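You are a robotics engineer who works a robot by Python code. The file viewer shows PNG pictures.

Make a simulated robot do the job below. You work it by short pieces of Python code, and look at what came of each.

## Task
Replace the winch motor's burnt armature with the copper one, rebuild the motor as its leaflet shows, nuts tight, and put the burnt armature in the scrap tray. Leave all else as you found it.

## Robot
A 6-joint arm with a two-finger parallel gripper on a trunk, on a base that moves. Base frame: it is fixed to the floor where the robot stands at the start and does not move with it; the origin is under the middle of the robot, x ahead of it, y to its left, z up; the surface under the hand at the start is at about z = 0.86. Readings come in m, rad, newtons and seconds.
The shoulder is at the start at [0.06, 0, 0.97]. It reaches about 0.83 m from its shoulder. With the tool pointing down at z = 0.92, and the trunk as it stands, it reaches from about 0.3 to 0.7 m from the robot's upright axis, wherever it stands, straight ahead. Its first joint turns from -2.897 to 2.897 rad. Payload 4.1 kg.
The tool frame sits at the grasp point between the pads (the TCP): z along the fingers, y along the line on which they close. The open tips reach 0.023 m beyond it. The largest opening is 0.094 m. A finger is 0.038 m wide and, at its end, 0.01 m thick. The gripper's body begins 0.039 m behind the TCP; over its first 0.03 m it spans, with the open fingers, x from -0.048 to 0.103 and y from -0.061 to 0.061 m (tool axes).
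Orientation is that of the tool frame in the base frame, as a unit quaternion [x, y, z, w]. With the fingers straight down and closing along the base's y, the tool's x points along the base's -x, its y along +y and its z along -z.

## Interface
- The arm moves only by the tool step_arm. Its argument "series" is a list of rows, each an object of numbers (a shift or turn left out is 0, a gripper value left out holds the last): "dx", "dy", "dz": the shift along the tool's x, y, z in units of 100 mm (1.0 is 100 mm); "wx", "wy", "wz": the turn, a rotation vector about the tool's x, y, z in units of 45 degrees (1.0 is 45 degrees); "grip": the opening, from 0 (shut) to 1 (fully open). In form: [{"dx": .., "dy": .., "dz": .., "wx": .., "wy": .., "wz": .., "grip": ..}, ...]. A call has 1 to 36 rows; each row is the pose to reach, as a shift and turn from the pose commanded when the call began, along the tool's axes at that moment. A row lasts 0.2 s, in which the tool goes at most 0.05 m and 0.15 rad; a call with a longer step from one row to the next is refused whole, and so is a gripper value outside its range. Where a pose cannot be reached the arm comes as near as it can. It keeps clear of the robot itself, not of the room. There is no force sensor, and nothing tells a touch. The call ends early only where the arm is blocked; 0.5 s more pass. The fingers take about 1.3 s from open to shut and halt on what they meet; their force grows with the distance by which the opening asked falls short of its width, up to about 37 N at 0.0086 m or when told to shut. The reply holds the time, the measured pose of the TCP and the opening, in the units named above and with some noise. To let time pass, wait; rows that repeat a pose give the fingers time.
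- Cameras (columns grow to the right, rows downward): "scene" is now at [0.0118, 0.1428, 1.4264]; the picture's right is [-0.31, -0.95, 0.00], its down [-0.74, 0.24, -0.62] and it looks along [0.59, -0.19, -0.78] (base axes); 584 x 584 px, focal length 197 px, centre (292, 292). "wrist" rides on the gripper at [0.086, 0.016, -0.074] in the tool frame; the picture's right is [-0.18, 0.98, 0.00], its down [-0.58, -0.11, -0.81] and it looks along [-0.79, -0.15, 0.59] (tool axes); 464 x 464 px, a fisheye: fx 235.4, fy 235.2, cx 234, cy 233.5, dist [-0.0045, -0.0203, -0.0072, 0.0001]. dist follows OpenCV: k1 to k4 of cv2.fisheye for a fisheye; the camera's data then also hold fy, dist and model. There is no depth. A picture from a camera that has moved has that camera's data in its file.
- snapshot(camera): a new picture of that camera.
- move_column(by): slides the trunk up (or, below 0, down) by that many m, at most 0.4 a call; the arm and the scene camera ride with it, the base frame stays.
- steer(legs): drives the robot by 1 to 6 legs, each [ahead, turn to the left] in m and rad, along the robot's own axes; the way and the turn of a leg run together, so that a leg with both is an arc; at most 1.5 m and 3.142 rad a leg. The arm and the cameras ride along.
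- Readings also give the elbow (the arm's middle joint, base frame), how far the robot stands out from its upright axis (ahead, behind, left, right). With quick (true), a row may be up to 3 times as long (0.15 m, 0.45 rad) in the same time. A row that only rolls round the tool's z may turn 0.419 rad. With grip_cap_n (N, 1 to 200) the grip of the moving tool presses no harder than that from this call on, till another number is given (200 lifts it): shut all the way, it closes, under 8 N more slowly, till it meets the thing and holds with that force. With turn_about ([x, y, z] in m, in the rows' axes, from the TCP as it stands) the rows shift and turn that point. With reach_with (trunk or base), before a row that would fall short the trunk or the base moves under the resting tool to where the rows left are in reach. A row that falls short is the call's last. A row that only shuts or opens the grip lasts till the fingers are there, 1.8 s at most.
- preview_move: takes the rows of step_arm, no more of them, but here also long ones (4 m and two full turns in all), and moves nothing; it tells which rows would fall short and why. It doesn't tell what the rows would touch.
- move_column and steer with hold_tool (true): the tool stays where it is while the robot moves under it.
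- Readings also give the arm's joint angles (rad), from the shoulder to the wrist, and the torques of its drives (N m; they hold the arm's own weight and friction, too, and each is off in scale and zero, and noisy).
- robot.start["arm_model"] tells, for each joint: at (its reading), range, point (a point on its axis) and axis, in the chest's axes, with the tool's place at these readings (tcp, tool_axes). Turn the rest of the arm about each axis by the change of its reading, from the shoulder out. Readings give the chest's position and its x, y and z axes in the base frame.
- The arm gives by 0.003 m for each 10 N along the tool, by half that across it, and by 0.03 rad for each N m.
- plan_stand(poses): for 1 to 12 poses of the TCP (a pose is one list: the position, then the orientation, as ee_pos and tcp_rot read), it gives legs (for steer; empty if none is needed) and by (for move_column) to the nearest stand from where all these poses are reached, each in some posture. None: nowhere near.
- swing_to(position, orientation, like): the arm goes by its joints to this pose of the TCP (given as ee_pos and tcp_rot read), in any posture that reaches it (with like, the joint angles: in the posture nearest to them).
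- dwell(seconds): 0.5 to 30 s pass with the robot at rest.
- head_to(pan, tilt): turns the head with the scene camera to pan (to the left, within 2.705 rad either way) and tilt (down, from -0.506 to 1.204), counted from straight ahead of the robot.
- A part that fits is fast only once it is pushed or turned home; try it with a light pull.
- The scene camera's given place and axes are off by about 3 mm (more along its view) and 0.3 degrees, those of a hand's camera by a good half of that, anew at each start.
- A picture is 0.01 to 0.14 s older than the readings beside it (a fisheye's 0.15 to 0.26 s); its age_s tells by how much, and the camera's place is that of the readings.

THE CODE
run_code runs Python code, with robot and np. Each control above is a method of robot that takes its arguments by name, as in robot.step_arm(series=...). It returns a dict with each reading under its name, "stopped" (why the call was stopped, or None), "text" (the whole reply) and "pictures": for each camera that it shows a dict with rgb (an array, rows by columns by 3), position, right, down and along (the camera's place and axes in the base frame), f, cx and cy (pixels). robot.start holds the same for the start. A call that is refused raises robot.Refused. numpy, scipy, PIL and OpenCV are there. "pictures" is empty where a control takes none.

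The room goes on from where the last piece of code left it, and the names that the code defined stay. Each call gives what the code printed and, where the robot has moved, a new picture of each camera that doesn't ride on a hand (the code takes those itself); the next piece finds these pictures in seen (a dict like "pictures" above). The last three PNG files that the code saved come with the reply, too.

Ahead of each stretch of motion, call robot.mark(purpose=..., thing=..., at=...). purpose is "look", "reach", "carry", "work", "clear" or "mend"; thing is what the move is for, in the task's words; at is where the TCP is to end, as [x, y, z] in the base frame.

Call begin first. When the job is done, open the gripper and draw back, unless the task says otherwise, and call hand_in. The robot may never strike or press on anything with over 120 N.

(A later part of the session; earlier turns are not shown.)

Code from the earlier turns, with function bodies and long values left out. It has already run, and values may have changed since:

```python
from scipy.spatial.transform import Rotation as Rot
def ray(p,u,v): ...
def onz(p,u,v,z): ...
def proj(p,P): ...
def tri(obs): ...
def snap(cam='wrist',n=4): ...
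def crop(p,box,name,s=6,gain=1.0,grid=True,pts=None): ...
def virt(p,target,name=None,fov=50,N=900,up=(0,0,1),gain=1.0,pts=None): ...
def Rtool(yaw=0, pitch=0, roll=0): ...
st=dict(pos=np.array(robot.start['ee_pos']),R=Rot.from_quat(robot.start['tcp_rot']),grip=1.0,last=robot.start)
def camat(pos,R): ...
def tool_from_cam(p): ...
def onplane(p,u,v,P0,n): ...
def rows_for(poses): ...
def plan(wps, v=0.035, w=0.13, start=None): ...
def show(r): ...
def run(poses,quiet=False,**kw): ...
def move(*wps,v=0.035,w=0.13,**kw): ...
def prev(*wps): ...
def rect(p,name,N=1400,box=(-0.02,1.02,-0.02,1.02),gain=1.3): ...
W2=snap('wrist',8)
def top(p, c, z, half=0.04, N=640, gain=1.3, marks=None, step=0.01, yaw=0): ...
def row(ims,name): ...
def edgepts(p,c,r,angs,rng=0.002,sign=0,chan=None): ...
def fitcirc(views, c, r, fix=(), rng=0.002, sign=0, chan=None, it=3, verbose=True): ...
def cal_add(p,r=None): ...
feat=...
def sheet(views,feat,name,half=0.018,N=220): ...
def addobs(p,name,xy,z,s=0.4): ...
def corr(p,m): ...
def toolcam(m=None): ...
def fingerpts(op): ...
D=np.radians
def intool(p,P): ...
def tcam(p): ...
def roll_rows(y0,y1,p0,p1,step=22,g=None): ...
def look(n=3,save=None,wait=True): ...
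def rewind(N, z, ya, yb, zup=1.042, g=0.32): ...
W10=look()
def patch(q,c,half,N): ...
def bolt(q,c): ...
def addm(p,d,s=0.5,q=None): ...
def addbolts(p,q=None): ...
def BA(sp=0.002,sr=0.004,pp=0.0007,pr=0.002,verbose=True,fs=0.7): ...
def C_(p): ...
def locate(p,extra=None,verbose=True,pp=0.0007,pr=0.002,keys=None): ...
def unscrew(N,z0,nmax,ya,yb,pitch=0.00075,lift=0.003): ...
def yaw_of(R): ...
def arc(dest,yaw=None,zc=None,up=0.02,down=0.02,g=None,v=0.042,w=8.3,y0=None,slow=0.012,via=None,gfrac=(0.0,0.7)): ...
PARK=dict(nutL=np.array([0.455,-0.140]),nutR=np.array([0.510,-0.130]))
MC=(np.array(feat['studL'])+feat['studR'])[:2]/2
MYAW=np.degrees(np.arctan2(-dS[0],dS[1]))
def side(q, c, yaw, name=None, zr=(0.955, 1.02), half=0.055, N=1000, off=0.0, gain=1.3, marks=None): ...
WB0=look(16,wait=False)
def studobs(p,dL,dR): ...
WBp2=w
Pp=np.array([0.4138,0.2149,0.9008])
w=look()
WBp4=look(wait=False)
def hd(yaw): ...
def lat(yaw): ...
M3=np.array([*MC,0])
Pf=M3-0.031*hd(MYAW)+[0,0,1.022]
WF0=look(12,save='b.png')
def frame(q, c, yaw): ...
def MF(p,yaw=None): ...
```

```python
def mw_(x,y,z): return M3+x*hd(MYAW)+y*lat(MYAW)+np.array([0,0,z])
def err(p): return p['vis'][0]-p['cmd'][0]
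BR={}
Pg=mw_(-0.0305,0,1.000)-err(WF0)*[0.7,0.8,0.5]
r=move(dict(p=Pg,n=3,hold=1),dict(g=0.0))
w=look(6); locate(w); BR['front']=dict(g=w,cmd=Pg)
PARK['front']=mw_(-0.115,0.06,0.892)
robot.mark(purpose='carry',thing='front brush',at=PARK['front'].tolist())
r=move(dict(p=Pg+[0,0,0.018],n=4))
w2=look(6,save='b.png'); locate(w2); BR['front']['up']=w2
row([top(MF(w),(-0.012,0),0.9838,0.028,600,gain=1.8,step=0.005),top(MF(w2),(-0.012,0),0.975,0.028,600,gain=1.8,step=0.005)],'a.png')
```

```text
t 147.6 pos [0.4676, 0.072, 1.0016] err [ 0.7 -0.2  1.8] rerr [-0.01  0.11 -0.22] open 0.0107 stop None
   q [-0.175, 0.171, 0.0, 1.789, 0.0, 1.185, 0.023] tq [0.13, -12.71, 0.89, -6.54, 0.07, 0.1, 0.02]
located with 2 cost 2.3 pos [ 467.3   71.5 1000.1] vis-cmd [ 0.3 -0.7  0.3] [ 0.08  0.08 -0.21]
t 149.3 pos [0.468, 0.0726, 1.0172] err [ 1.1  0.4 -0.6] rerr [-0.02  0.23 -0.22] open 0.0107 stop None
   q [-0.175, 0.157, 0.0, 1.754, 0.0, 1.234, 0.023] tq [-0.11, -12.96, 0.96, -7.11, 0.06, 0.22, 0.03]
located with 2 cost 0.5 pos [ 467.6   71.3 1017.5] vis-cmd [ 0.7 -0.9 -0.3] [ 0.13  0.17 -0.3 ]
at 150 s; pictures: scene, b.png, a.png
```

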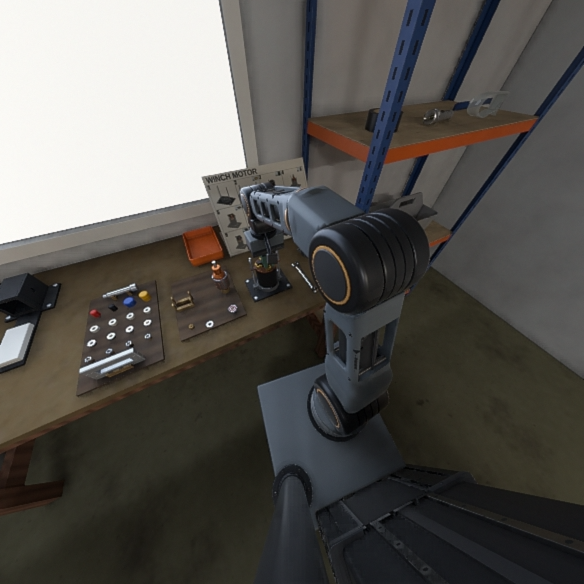

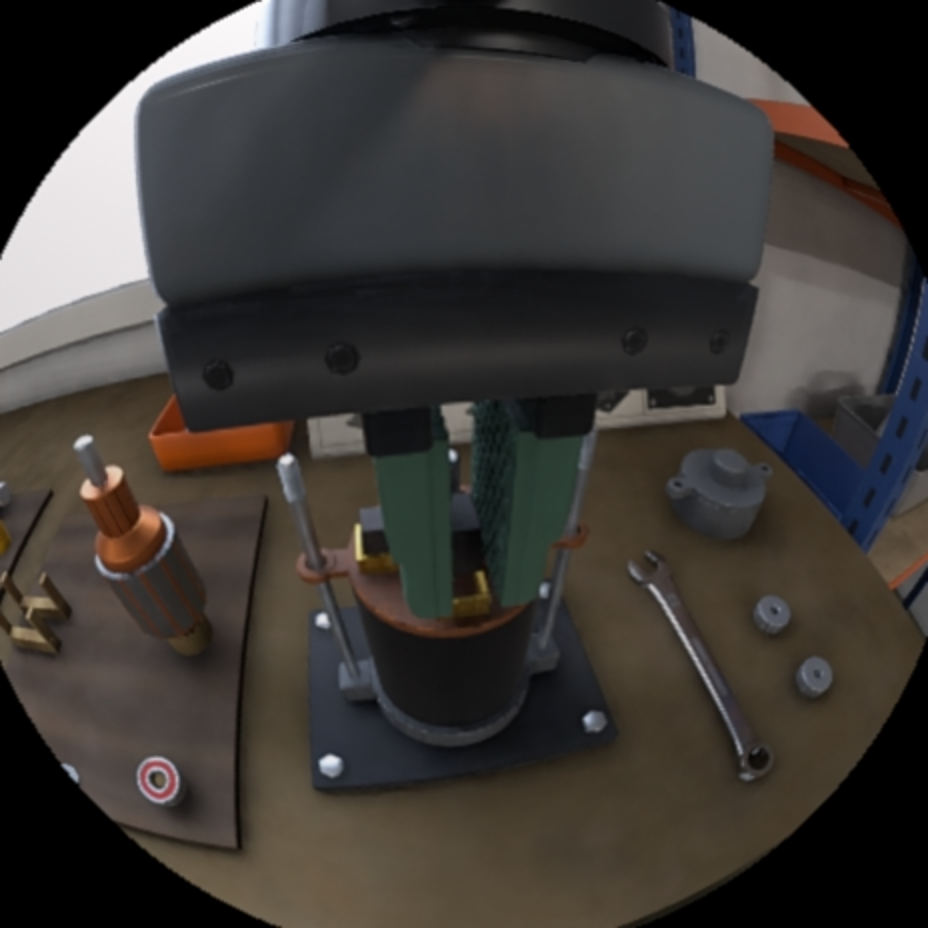

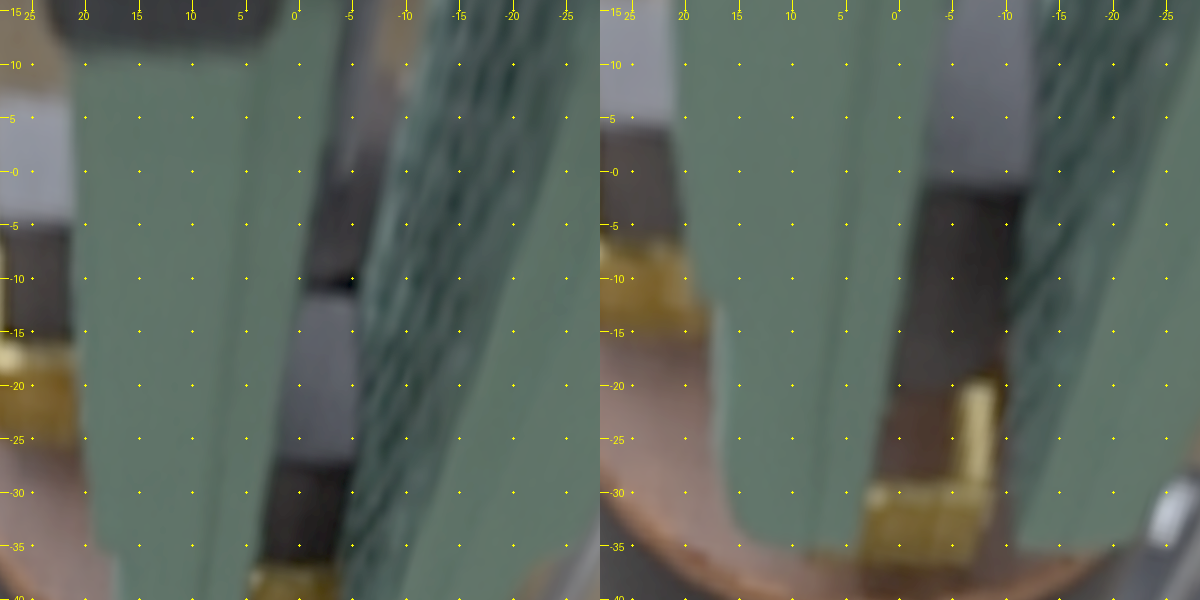

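```python
def put(P,yaw,zc,up=0.0,down=0.025,g=0.235,thing='',pre=0.006):
    P=np.array(P)
    ps=arc(P+[0,0,pre],yaw=yaw,zc=zc,up=up,down=down)
    ps+=[(P+[0,0,dz],Rtool(yaw),0.0) for dz in (pre/2.5,0,0)]
    r=run(ps); w1=look()
    robot.mark(purpose='clear',thing=thing,at=(P+[0,0,0.03]).tolist())
    r=run([(st['pos'],st['R'],g)]); w2=look(wait=False)
    return w1,w2
BR['front']['put']=put(PARK['front'],MYAW,1.022,thing='front brush')
Ph=mw_(0.0305,0,1.034)
robot.mark(purpose='reach',thing='back brush',at=mw_(0.0305,0,1.0).tolist())
r=run(arc(Ph,zc=1.055,up=0.02,down=0.006))
w=look(8,save='b.png'); locate(w); BR['back']=dict(hover=w)
row([top(MF(w),(0.012,0),0.9838,0.028,600,gain=1.8,step=0.005),top(tcam(BR['front']['put'][1]),(-0.005,0),0.0162,0.028,600,gain=1.8,step=0.005)],'a.png')
```

```text
t 152.3 pos [0.3764, 0.1168, 0.892] err [ 2.1 -0.6  0. ] rerr [-0.01  0.11 -0.22] open 0.0107 stop None
   q [-0.354, 0.106, 0.0, 2.229, 0.0, 0.808, 0.202] tq [-0.05, -10.62, 1.05, -5.18, 0.07, 0.08, 0.0]
t 153.6 pos [0.3763, 0.1168, 0.892] err [ 2.  -0.6  0. ] rerr [-0.01  0.11 -0.22] open 0.0215 stop None
   q [-0.354, 0.106, 0.0, 2.229, 0.0, 0.808, 0.202] tq [0.17, -10.58, 0.93, -5.44, 0.06, 0.11, 0.02]
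t 156.1 pos [0.5297, 0.08, 1.0332] err [ 2.3 -0.7 -0.8] rerr [-0.02  0.23 -0.22] open 0.0215 stop None
   q [-0.169, 0.347, 0.0, 1.452, 0.0, 1.346, 0.017] tq [-0.32, -15.99, 0.91, -6.6, -0.01, 0.05, 0.09]
located with 2 cost 2.5 pos [ 528.9   80.8 1033.4] vis-cmd [ 1.5  0.1 -0.6] [-0.06  0.18 -0.24]
at 157 s; pictures: scene, b.png, a.png
```

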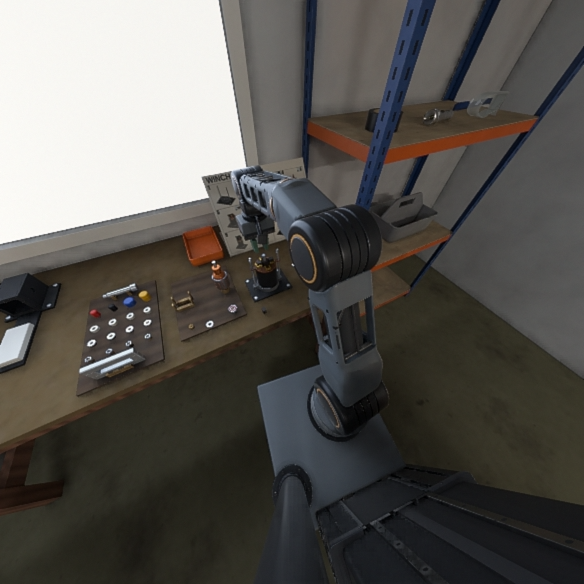

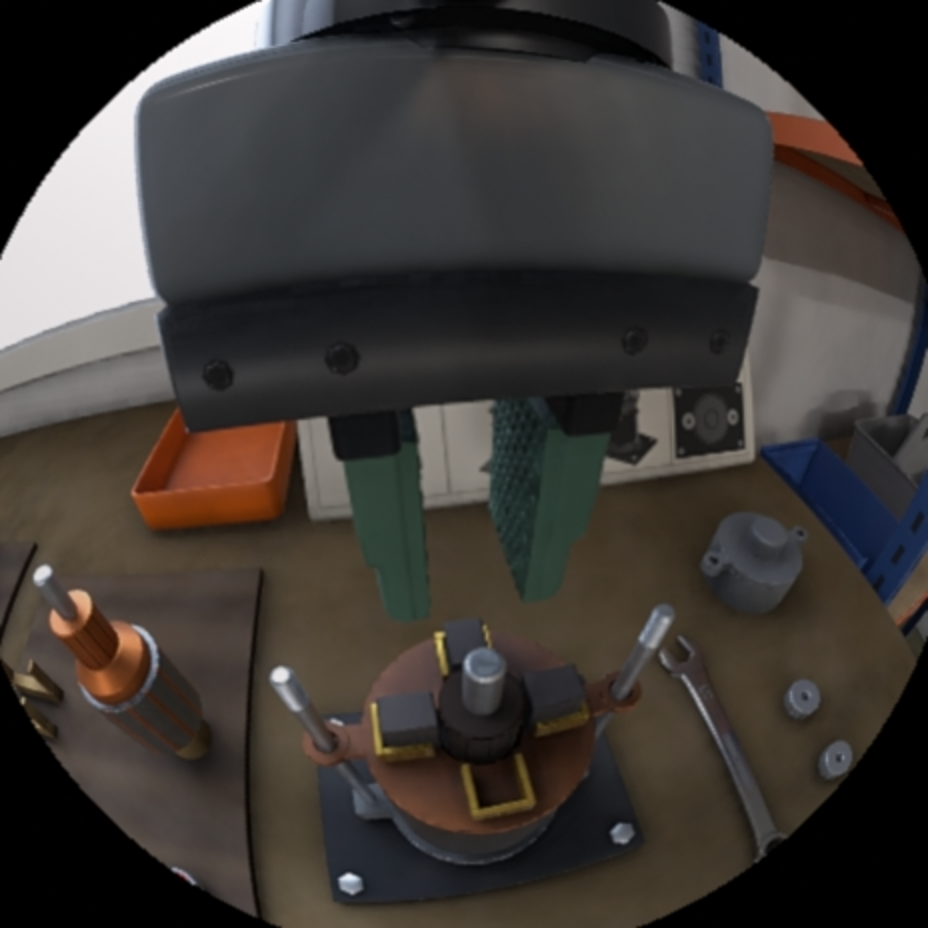

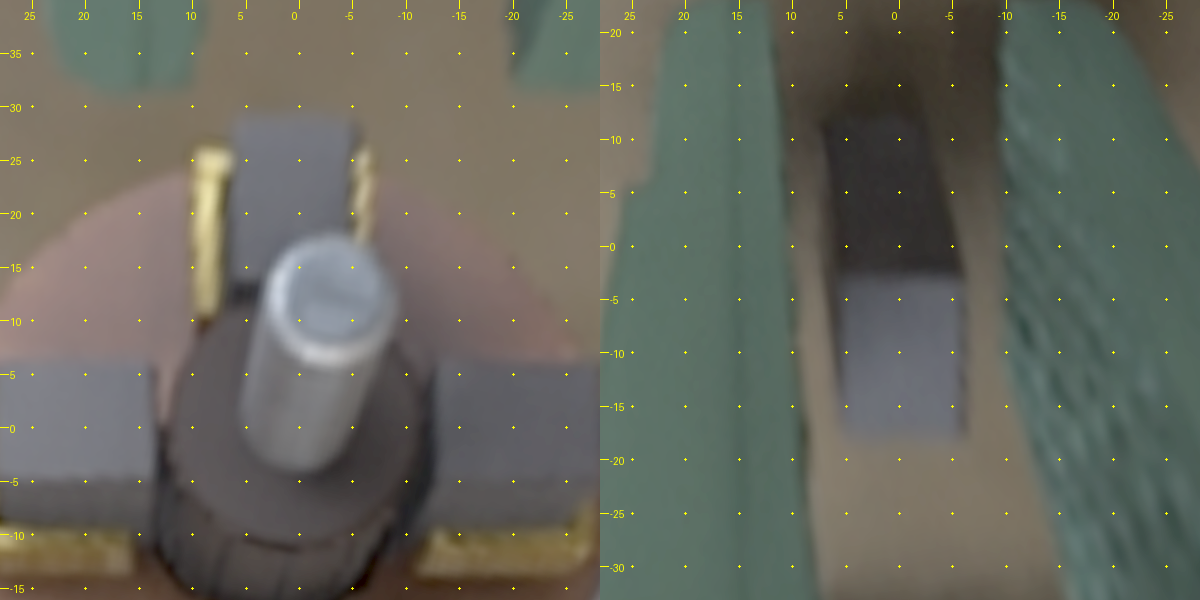

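```python
def take_brush(name,Pnom,hover,ef=(0.7,0.8,0.5)):
    Pg=Pnom-err(hover)*np.array(ef)
    n=int(np.ceil((st['pos'][2]-Pg[2])/0.009))
    r=move(dict(p=Pg,n=n,hold=1),dict(g=0.0))
    w=look(6); locate(w); BR[name].update(g=w,cmd=Pg)
    robot.mark(purpose='carry',thing=name+' brush',at=PARK[name].tolist())
    r=move(dict(p=Pg+[0,0,0.018],n=4))
    w2=look(6); locate(w2); BR[name]['up']=w2
    return w,w2
PARK['back']=mw_(-0.115,0.02,0.892)
w,w2=take_brush('back',mw_(0.031,0.0003,1.000),w)
row([top(MF(w),(0.012,0),0.9838,0.028,600,gain=1.8,step=0.005),top(MF(w2),(0.012,0),0.975,0.028,600,gain=1.8,step=0.005)],'a.png')
assert 0.009<st['last']['opening']<0.013
BR['back']['put']=put(PARK['back'],MYAW,1.062,up=0.032,thing='back brush')
Ph=mw_(0,-0.0305,1.040)
robot.mark(purpose='reach',thing='right brush',at=mw_(0,-0.0305,1.0).tolist())
ps=arc(Ph,yaw=MYAW+90,zc=1.06,up=0.02,down=0.006)
for p_,R_,g_ in ps: print(np.round(Rot.from_euler('z',-MYAW,degrees=True).apply(p_-M3),3),round(yaw_of(R_)))
```

```text
t 158.9 pos [0.5282, 0.0807, 1.0012] err [ 1.4 -0.4  0.9] rerr [-0.01  0.11 -0.22] open 0.0108 stop None
   q [-0.171, 0.361, 0.0, 1.531, 0.0, 1.251, 0.019] tq [0.21, -15.74, 1.02, -6.77, 0.07, 0.1, 0.03]
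located with 2 cost 1.2 pos [ 527.5   80.5 1000.4] vis-cmd [ 0.7 -0.6  0.1] [ 0.14  0.03 -0.17]
t 160.5 pos [0.5273, 0.0803, 1.017] err [ 0.5 -0.8 -1.3] rerr [-0.01  0.11 -0.22] open 0.0108 stop None
   q [-0.171, 0.351, 0.0, 1.494, 0.0, 1.299, 0.019] tq [0.05, -15.58, 0.97, -7.08, 0.07, 0.13, 0.02]
located with 2 cost 2.4 pos [ 527.7   80.9 1017.3] vis-cmd [ 0.9 -0.2 -1. ] [ 0.08  0.1  -0.19]
t 164.7 pos [0.3809, 0.078, 0.8922] err [0.3 0.1 0.2] rerr [-0.01  0.11 -0.22] open 0.0108 stop None
   q [-0.237, 0.087, 0.0, 2.253, 0.0, 0.803, 0.087] tq [0.36, -10.44, 0.97, -5.17, 0.08, 0.04, -0.02]
t 166.0 pos [0.3809, 0.0779, 0.8921] err [ 0.3 -0.   0.1] rerr [-0.01  0.11 -0.22] open 0.0216 stop None
   q [-0.237, 0.087, 0.0, 2.253, 0.0, 0.803, 0.087] tq [-0.04, -10.14, 0.96, -5.45, 0.09, 0.13, 0.02]
[-0.115  0.02   0.902] 9
[-0.115  0.02   0.912] 9
[-0.115  0.02   0.932] 17
[-0.115  0.02   0.954] 25
[-0.115  0.02   0.977] 33
[-0.115  0.02   1.002] 42
[-0.111  0.018  1.028] 50
[-0.097  0.012  1.049] 58
[-0.074  0.002  1.059] 66
[-0.051 -0.008  1.06 ] 74
[-0.03  -0.017  1.06 ] 83
[-0.011 -0.026  1.06 ] 91
[-0.    -0.03   1.046] 99
[-0.   -0.03  1.04] 99
at 166 s; pictures: scene, a.png
```

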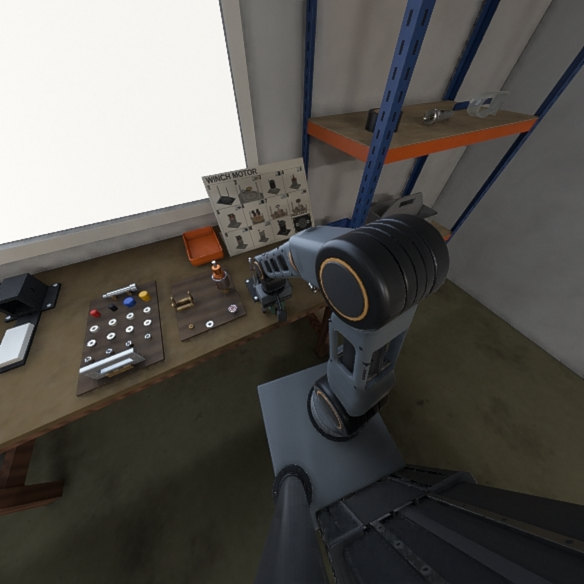

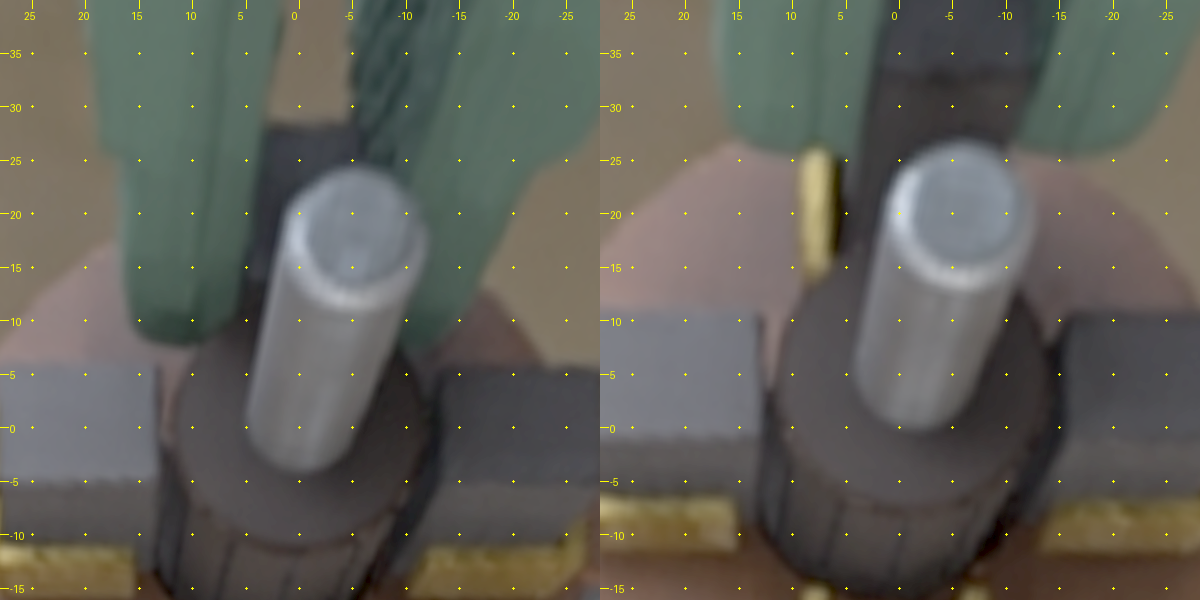

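```python
r=run(ps)
w=look(8,save='b.png'); locate(w); BR['right']=dict(hover=w)
row([top(MF(w,MYAW+90),(-0.02,0),0.9838,0.034,700,gain=1.8,step=0.005),top(MF(w,MYAW+90),(-0.02,0),1.0115,0.034,700,gain=1.8,step=0.005)],'a.png')
```

```text
t 169.3 pos [0.5026, 0.0449, 1.0383] err [ 0.6 -1.  -1.7] rerr [-0.25  0.06 -0.01] open 0.0216 stop None
   q [-0.101, 0.241, 0.0, 1.581, -0.003, 1.319, -1.623] tq [-0.07, -13.84, 0.88, -7.26, 0.11, 0.18, -0.01]
located with 2 cost 2.3 pos [ 502.3   44.4 1038.9] vis-cmd [ 0.3 -1.5 -1.1] [-0.31  0.1  -0.13]
at 170 s; pictures: scene, b.png, a.png
```

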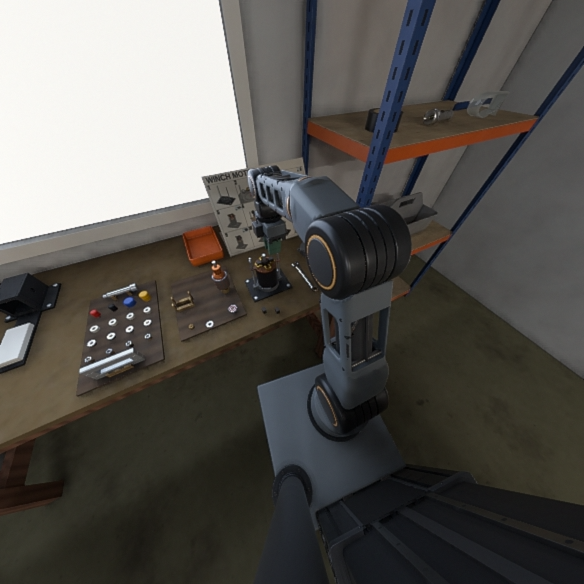

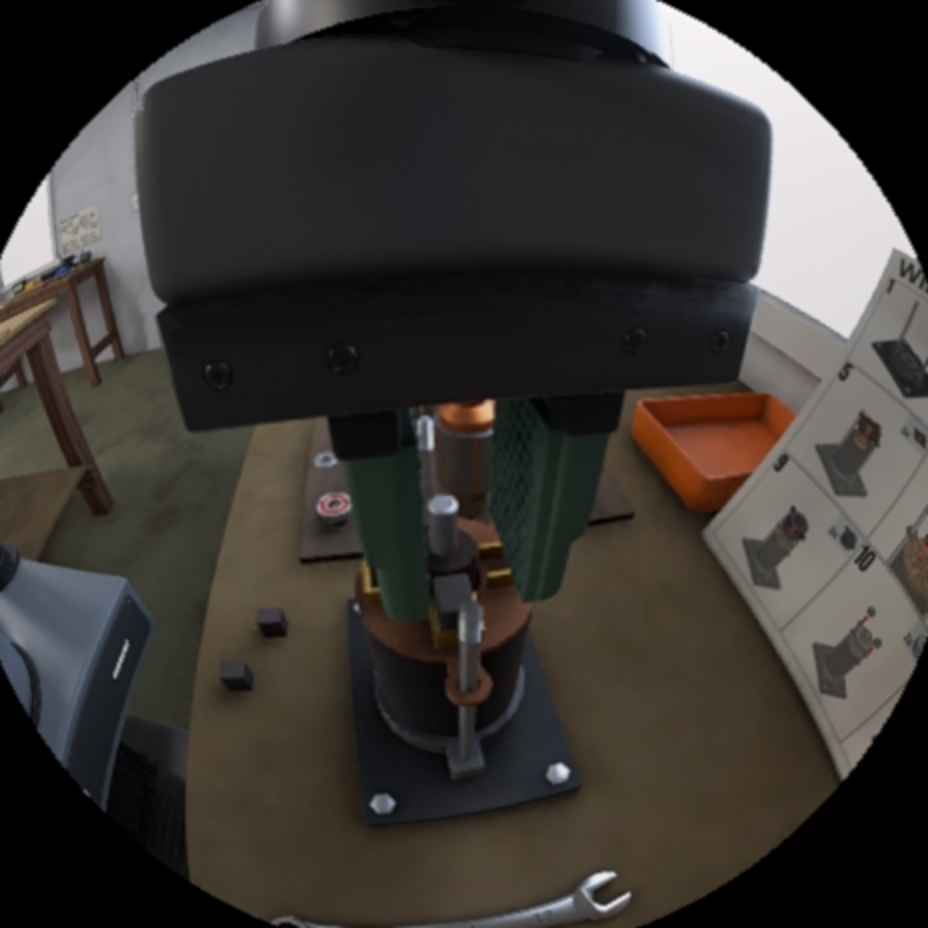

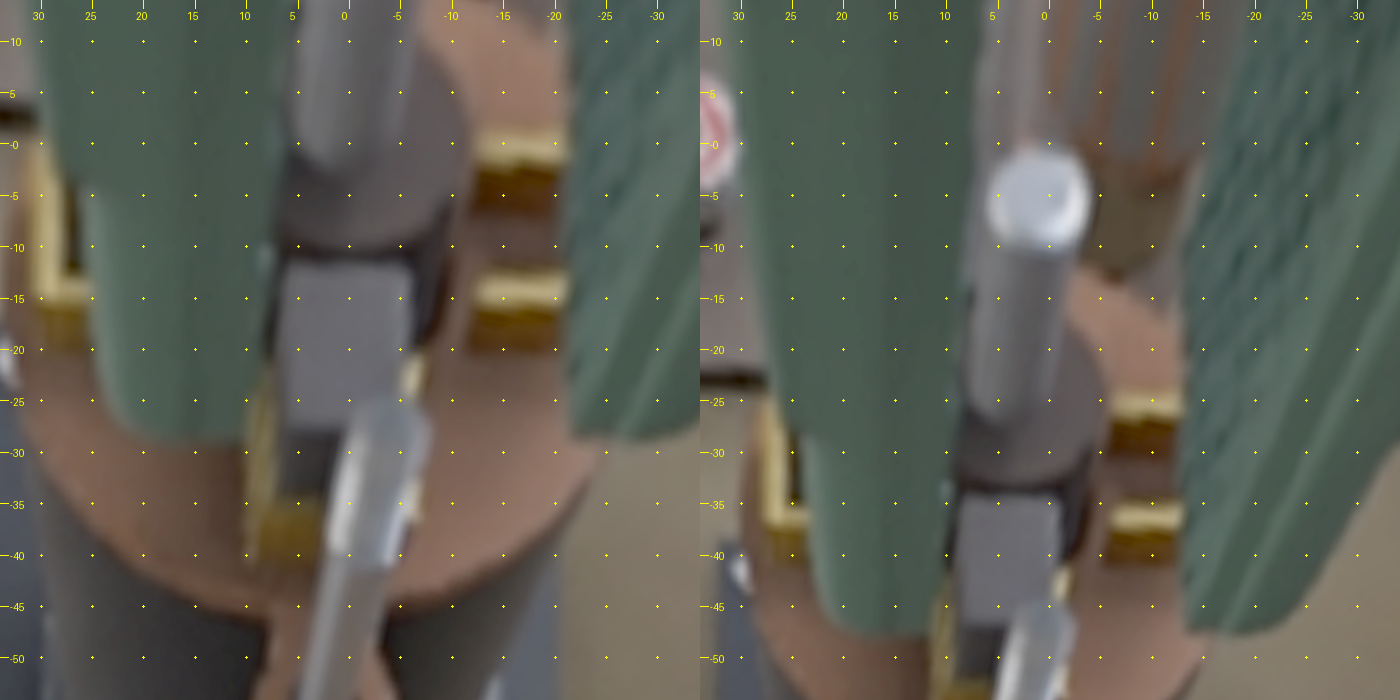

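```python
PARK['right']=mw_(-0.115,-0.02,0.892)
w,w2=take_brush('right',mw_(-0.0003,-0.0305,1.000),w)
row([top(MF(w,MYAW+90),(-0.02,0),0.9838,0.028,600,gain=1.8,step=0.005),top(MF(w2,MYAW+90),(-0.02,0),0.975,0.028,600,gain=1.8,step=0.005)],'a.png')
assert 0.009<st['last']['opening']<0.013
BR['right']['put']=put(PARK['right'],MYAW,1.062,up=0.03,thing='right brush')
Ph=mw_(0,0.0305,1.040)
robot.mark(purpose='reach',thing='left brush',at=mw_(0,0.0305,1.0).tolist())
r=run(arc(Ph,yaw=MYAW-90,zc=1.06,up=0.02,down=0.006))
w=look(8,save='b.png'); locate(w); BR['left']=dict(hover=w)
row([top(MF(w,MYAW-90),(-0.02,0),0.9838,0.034,700,gain=1.8,step=0.005)],'c.png')
```

```text
t 171.7 pos [0.5018, 0.0465, 1.0005] err [ 0.3 -0.5 -0.1] rerr [-0.16 -0.01 -0.01] open 0.0107 stop None
   q [-0.108, 0.264, 0.0, 1.667, -0.005, 1.213, -1.616] tq [-0.01, -14.11, 1.02, -6.82, 0.08, 0.04, 0.0]
located with 2 cost 13.6 pos [ 501.4   46.7 1000.6] vis-cmd [-0.1 -0.3  0. ] [-0.34  0.12 -0.05]
t 173.3 pos [0.5006, 0.0474, 1.0182] err [-0.9  0.4 -0.4] rerr [-0.16 -0.01 -0.01] open 0.0107 stop None
   q [-0.108, 0.25, 0.0, 1.628, -0.005, 1.264, -1.614] tq [-0.17, -14.06, 0.93, -7.14, 0.02, 0.13, 0.02]
located with 2 cost 1.5 pos [ 501.4   47.4 1018. ] vis-cmd [-0.   0.3 -0.6] [-0.39  0.16 -0.14]
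t 177.9 pos [0.388, 0.0377, 0.8922] err [ 1.2 -0.7  0.2] rerr [-0.13  0.22  0.24] open 0.0107 stop None
   q [-0.117, 0.089, 0.0, 2.251, -0.003, 0.805, -0.038] tq [0.02, -9.77, 1.09, -5.43, 0.19, -0.04, -0.02]
t 179.2 pos [0.3884, 0.0393, 0.8914] err [ 1.6  0.9 -0.6] rerr [-0.13  0.22  0.24] open 0.0217 stop None
   q [-0.117, 0.091, 0.0, 2.253, -0.003, 0.801, -0.038] tq [-0.01, -10.42, 1.1, -5.44, 0.06, 0.12, 0.03]
t 182.4 pos [0.4944, 0.1071, 1.0386] err [ 1.9  1.  -1.4] rerr [ 0.1  -0.24 -0.01] open 0.0217 stop None
   q [-0.241, 0.246, 0.0, 1.576, 0.002, 1.316, 1.656] tq [0.04, -14.58, 0.96, -6.72, 0.12, 0.01, -0.01]
located with 2 cost 1.5 pos [ 494.3  106.4 1038.8] vis-cmd [ 1.7  0.3 -1.2] [ 0.16 -0.34  0.07]
at 183 s; pictures: scene, a.png, b.png, c.png
```

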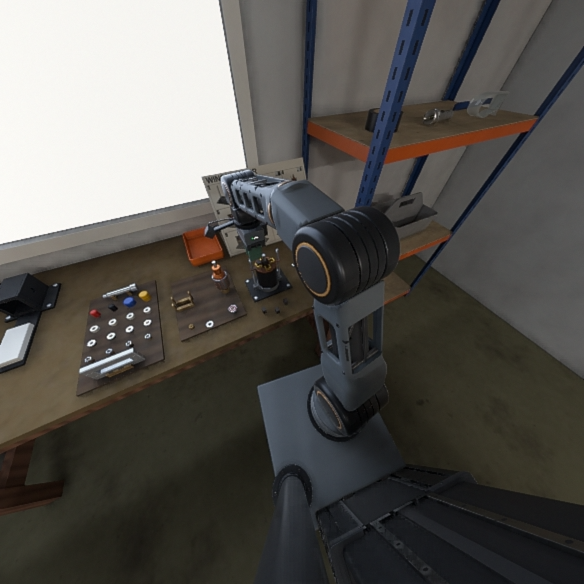

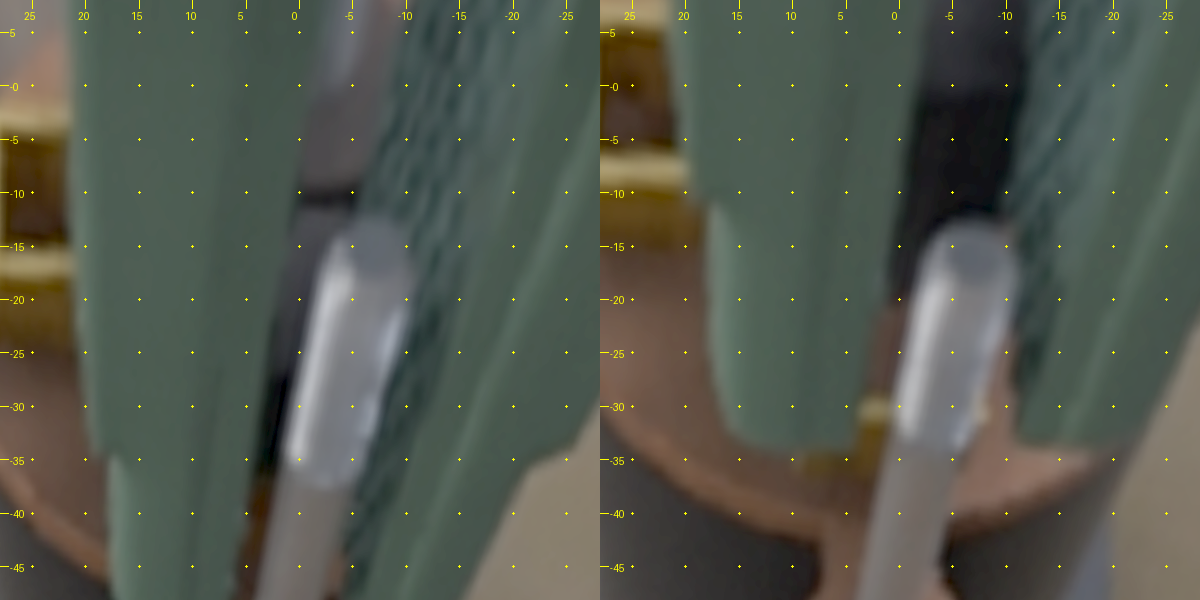

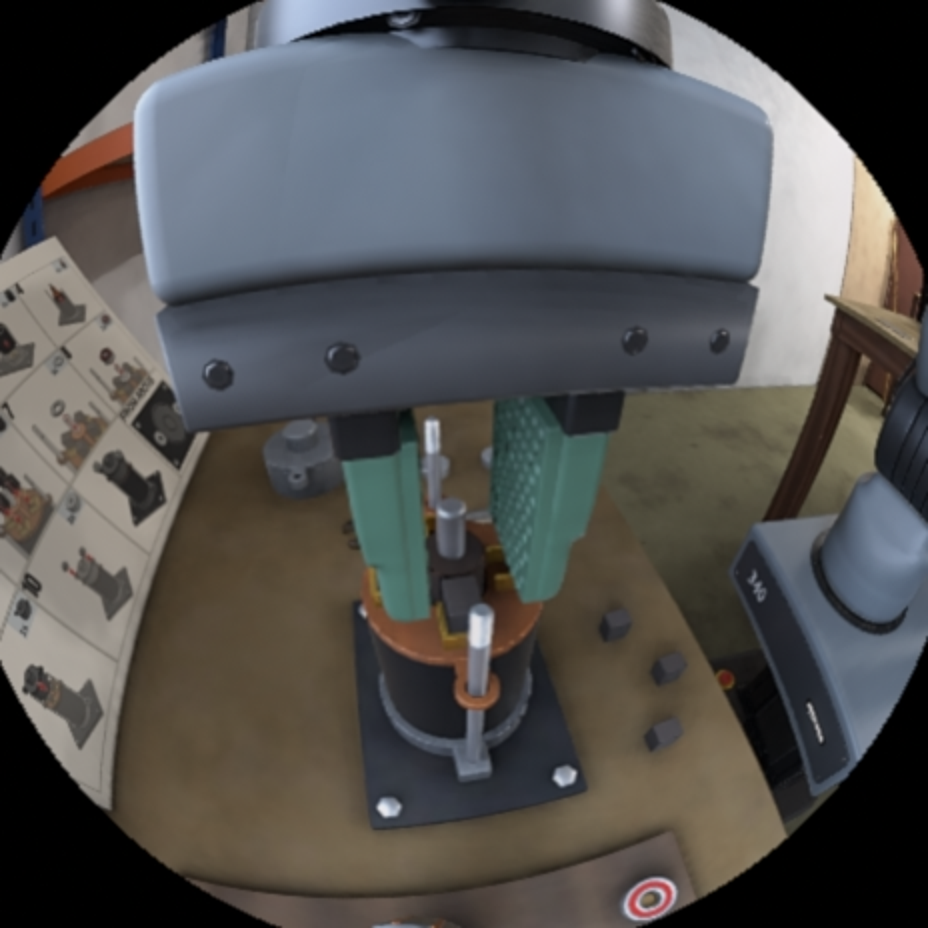

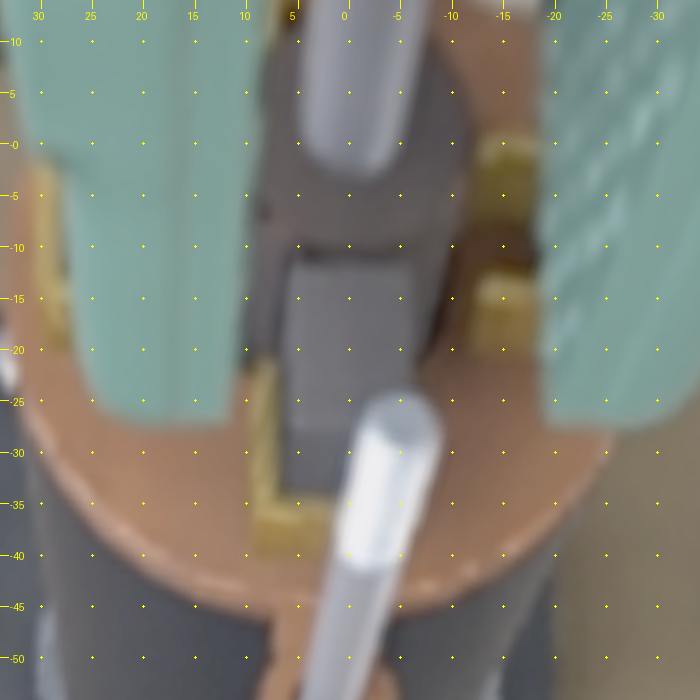

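```python
PARK['left']=mw_(-0.115,-0.06,0.8915)
w,w2=take_brush('left',mw_(-0.0002,0.0305,1.000),w)
assert 0.009<st['last']['opening']<0.013
BR['left']['put']=put(PARK['left'],MYAW,1.062,up=0.03,thing='left brush')
Ph=mw_(0,0,1.030)
robot.mark(purpose='reach',thing='brush plate',at=mw_(0,0,0.9925).tolist())
r=run(arc(Ph,yaw=MYAW+90,zc=1.06,up=0.022,down=0.012,g=0.78,gfrac=(0.1,0.85)))
w=look(10,save='b.png'); locate(w); WP0=w
row([top(MF(w,MYAW+90),(0,0),0.975,0.058,900,gain=1.8,step=0.005)],'a.png')
```

```text
t 185.0 pos [0.4921, 0.1051, 0.9993] err [ 1.  -0.8 -1.3] rerr [ 0.1  -0.24  0.15] open 0.0108 stop None
   q [-0.239, 0.262, 0.0, 1.67, 0.002, 1.206, 1.651] tq [0.15, -14.12, 0.94, -6.62, 0.06, 0.17, 0.01]
located with 2 cost 4.2 pos [ 492.2  105.1 1000.2] vis-cmd [ 1.1 -0.8 -0.4] [ 0.23 -0.28  0.15]
t 186.7 pos [0.4924, 0.1054, 1.0182] err [ 1.3 -0.5 -0.4] rerr [ 0.1  -0.24  0.15] open 0.0108 stop None
   q [-0.239, 0.25, 0.0, 1.63, 0.002, 1.258, 1.653] tq [-0.02, -13.76, 1.02, -7.2, 0.08, 0.16, 0.02]
located with 2 cost 3.3 pos [ 492.4  105.8 1019.2] vis-cmd [ 1.3 -0.1  0.6] [ 0.05 -0.25  0.11]
t 191.4 pos [0.3928, -0.0009, 0.8914] err [-0.2  0.2 -0.1] rerr [-0.02  0.23  0.12] open 0.0108 stop None
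   q [0.005, 0.098, 0.0, 2.243, 0.0, 0.803, -0.162] tq [0.7, -10.17, 0.98, -5.32, 0.08, 0.06, 0.01]
t 192.6 pos [0.3929, -0.001, 0.8913] err [-0.1  0.1 -0.2] rerr [-0.02  0.23  0.12] open 0.0218 stop None
   q [0.005, 0.098, 0.0, 2.244, 0.0, 0.803, -0.161] tq [0.04, -10.26, 0.92, -5.55, 0.05, 0.1, 0.03]
t 196.4 pos [0.4974, 0.0762, 1.0299] err [ 0.1  0.2 -0.1] rerr [ 0.24  0.1  -0.18] open 0.0734 stop None
   q [-0.168, 0.243, 0.0, 1.606, 0.005, 1.295, -1.559] tq [-0.12, -13.62, 0.86, -6.68, 0.02, 0.06, 0.03]
located with 2 cost 6.1 pos [ 497.6   74.9 1029.1] vis-cmd [ 0.3 -1.1 -0.9] [ 0.21  0.34 -0.08]
at 197 s; pictures: scene, b.png, a.png
```

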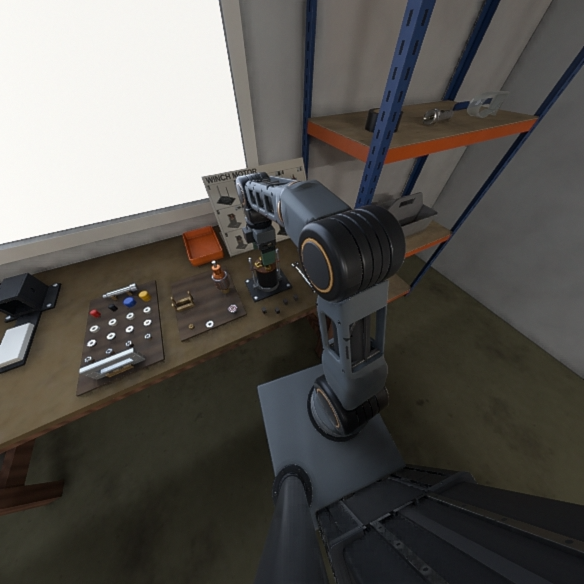

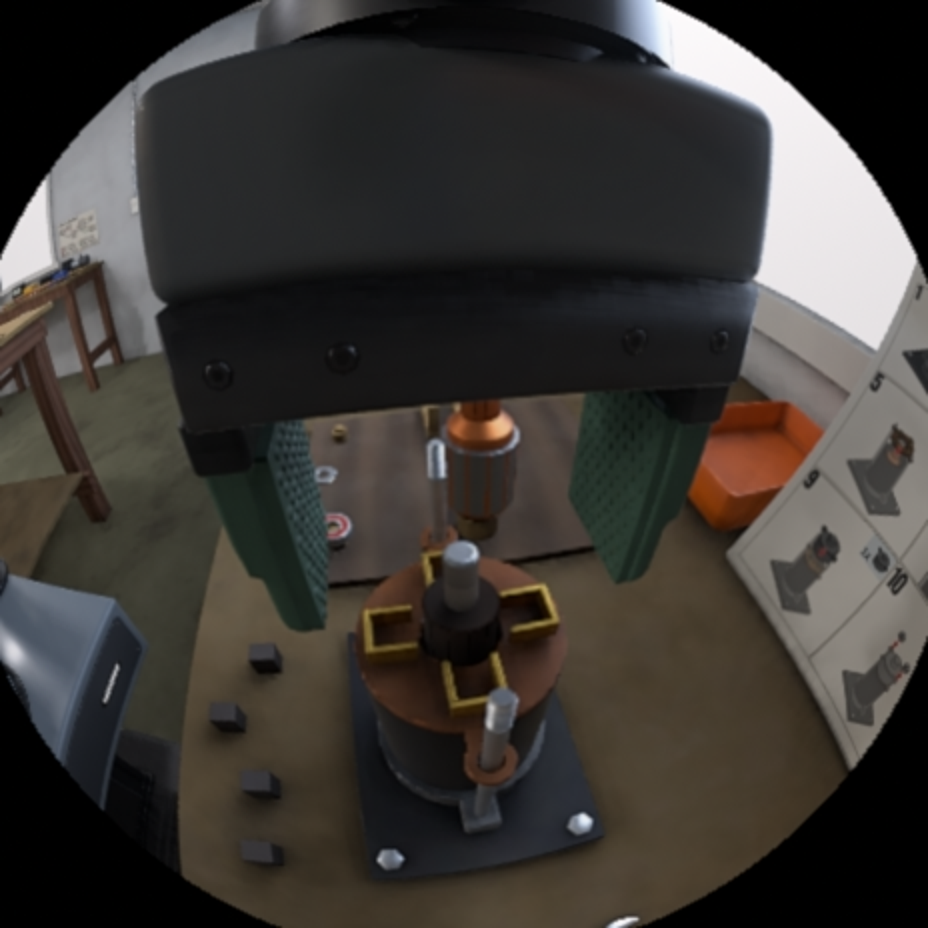

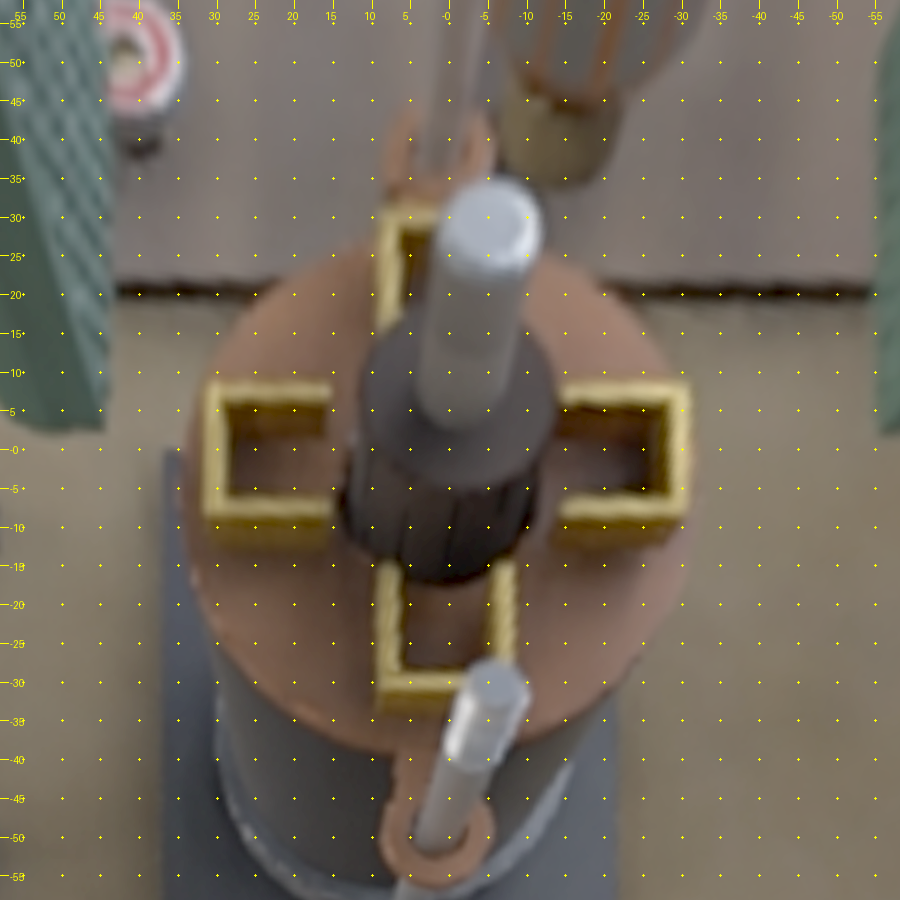

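```python
Pg=mw_(-0.0002,0,0.9932)-err(WP0)*[0.7,0.6,0.3]; PPg=Pg
r=move(dict(p=Pg,n=4,hold=1),dict(g=0.0))
WPg=look(6); locate(WPg)
PARK['plate']=np.array([0.640,0.030,0.8875])
robot.mark(purpose='carry',thing='brush plate',at=PARK['plate'].tolist())
r=move(dict(p=Pg+[0,0,0.02],n=5))
WP1=look(6,save='b.png'); locate(WP1)
row([top(tcam(w),(0,0),0.018,0.058,650,gain=1.8) for w in (WPg,WP1)],'a.png')
```

```text
t 199.2 pos [0.497, 0.0765, 0.9939] err [ 0.2 -0.1  0.4] rerr [ 0.24  0.1  -0.18] open 0.0614 stop None
   q [-0.171, 0.267, 0.0, 1.682, 0.005, 1.194, -1.555] tq [0.0, -14.21, 0.98, -6.64, 0.1, 0.16, 0.01]
located with 2 cost 5.6 pos [496.9  76.2 993.3] vis-cmd [ 0.1 -0.4 -0.2] [ 0.25  0.33 -0.02]
t 201.0 pos [0.4974, 0.0761, 1.0141] err [ 0.6 -0.5  0.6] rerr [ 0.24  0.1  -0.18] open 0.0614 stop None
   q [-0.171, 0.253, 0.0, 1.641, 0.005, 1.25, -1.555] tq [-0.03, -14.23, 0.96, -7.04, 0.04, 0.15, 0.04]
located with 2 cost 3.6 pos [ 497.1   75.6 1013.7] vis-cmd [ 0.2 -1.   0.2] [ 0.25  0.31 -0.05]
at 202 s; pictures: scene, b.png, a.png
```

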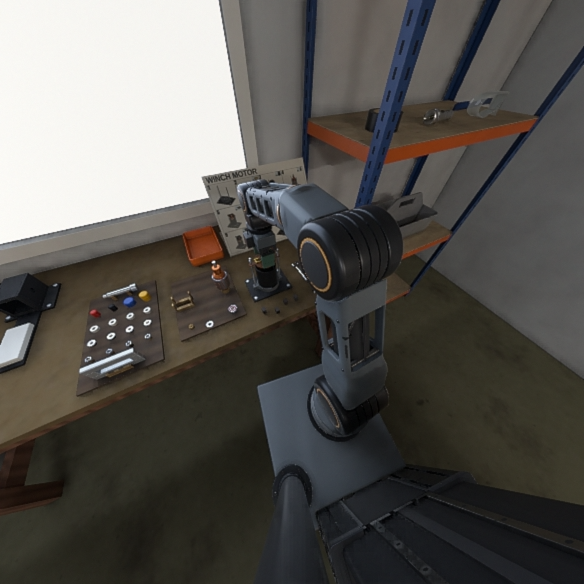

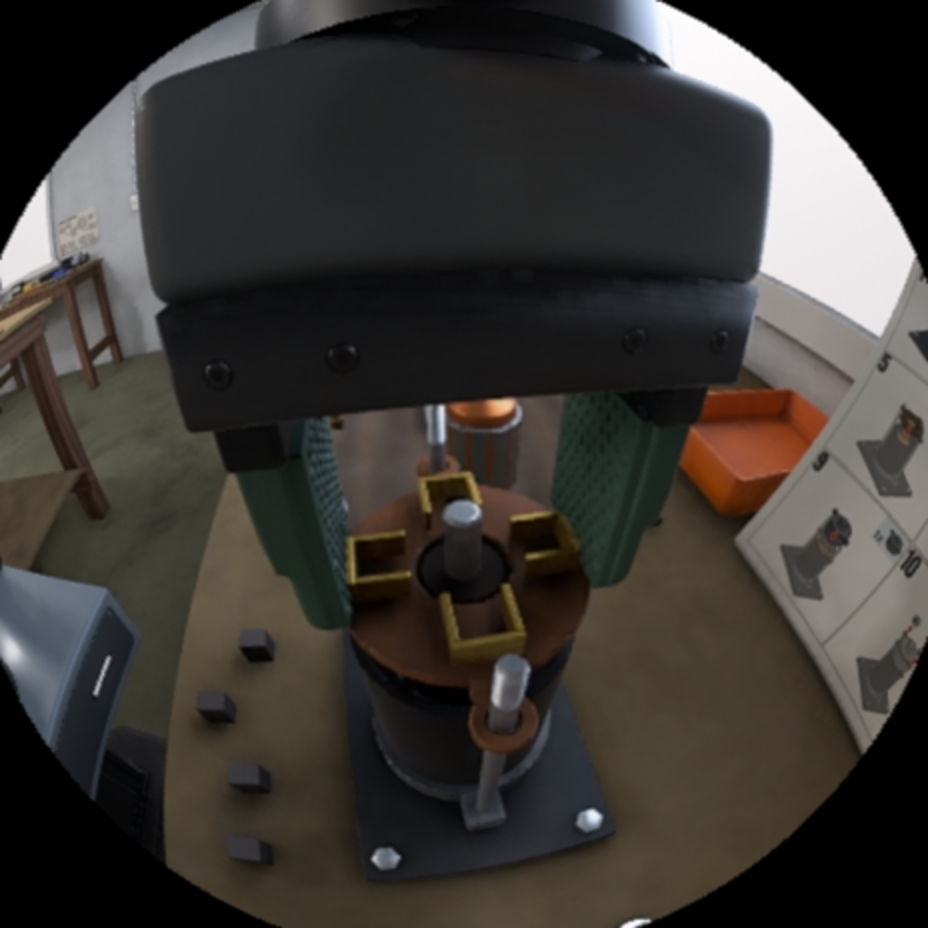

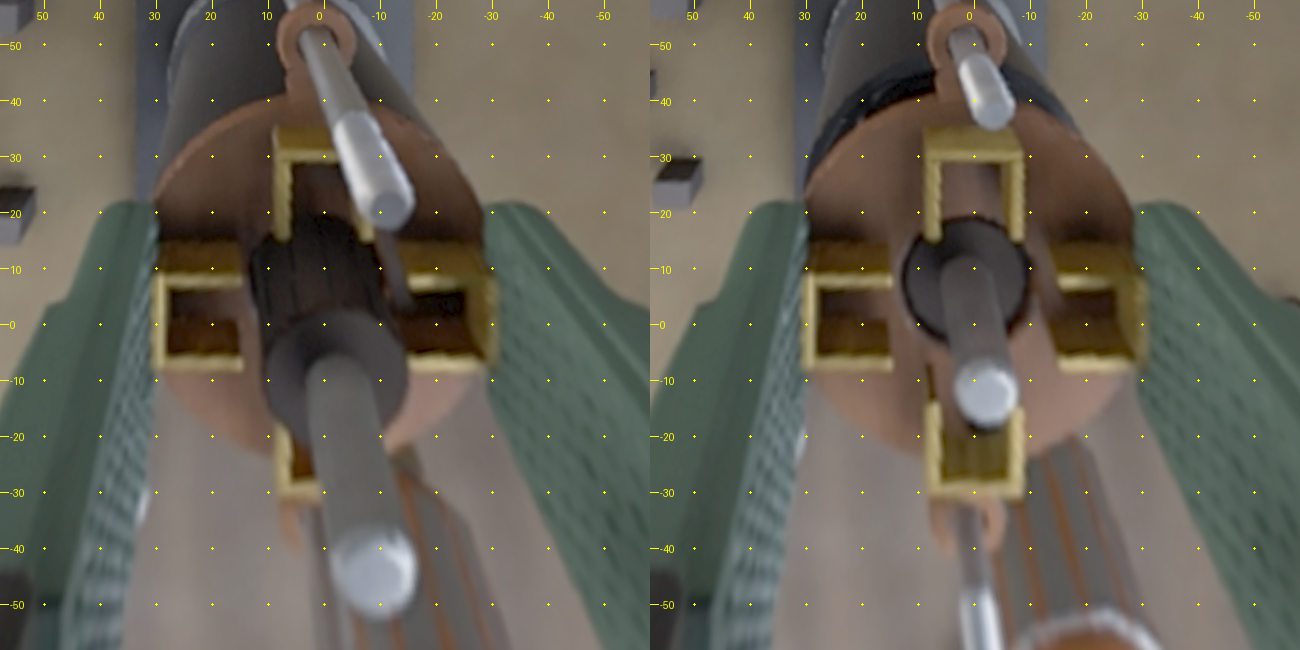

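```python
PL=put(PARK['plate'],MYAW+90,1.072,up=0.038,down=0.025,g=0.78,thing='brush plate')
row([top(tcam(w),(0,0),0.018,0.058,600,gain=1.8) for w in PL],'a.png')
CU=np.array(feat['cu'][:2])
ims=[]
for p_ in (WP0,WF0,WBp2,W10):
    q=C_(p_); d=CU-q['position'][:2]; yw=np.degrees(np.arctan2(d[1],d[0])); print(q['position'],np.linalg.norm(d))
    ims.append(side(q,CU,yw,zr=(0.85,1.015),half=0.032,N=330,gain=1.7))
row(ims,'b.png')
row([top(frame(C_(p_),(0.49,0.368),MYAW),(0,0),z,0.05,450,gain=1.6) for p_,z in ((WBp2,0.889),(W2,0.889),(W10,0.889))],'c.png')
```

```text
t 205.4 pos [0.6402, 0.0311, 0.8889] err [0.2 1.1 1.4] rerr [ 0.15  0.17 -0.01] open 0.0614 stop None
   q [-0.051, 0.829, 0.0, 1.11, 0.003, 1.203, -1.677] tq [0.26, -19.47, 0.89, -6.57, -0.1, -0.06, 0.07]
t 206.7 pos [0.6421, 0.0307, 0.8896] err [2.1 0.7 2.1] rerr [ 0.15  0.17 -0.01] open 0.0733 stop None
   q [-0.051, 0.831, 0.0, 1.112, 0.003, 1.201, -1.677] tq [-0.1, -21.81, 0.94, -6.59, 0.02, 0.06, 0.01]
[ 0.4942 -0.0115  1.1015] 0.24219082806302542
[0.3811 0.0738 1.0954] 0.204719885813192
[0.3269 0.2203 0.9826] 0.18684975720388416
[0.5756 0.1088 1.1006] 0.13616864275362925
at 207 s; pictures: scene, a.png, b.png, c.png
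```

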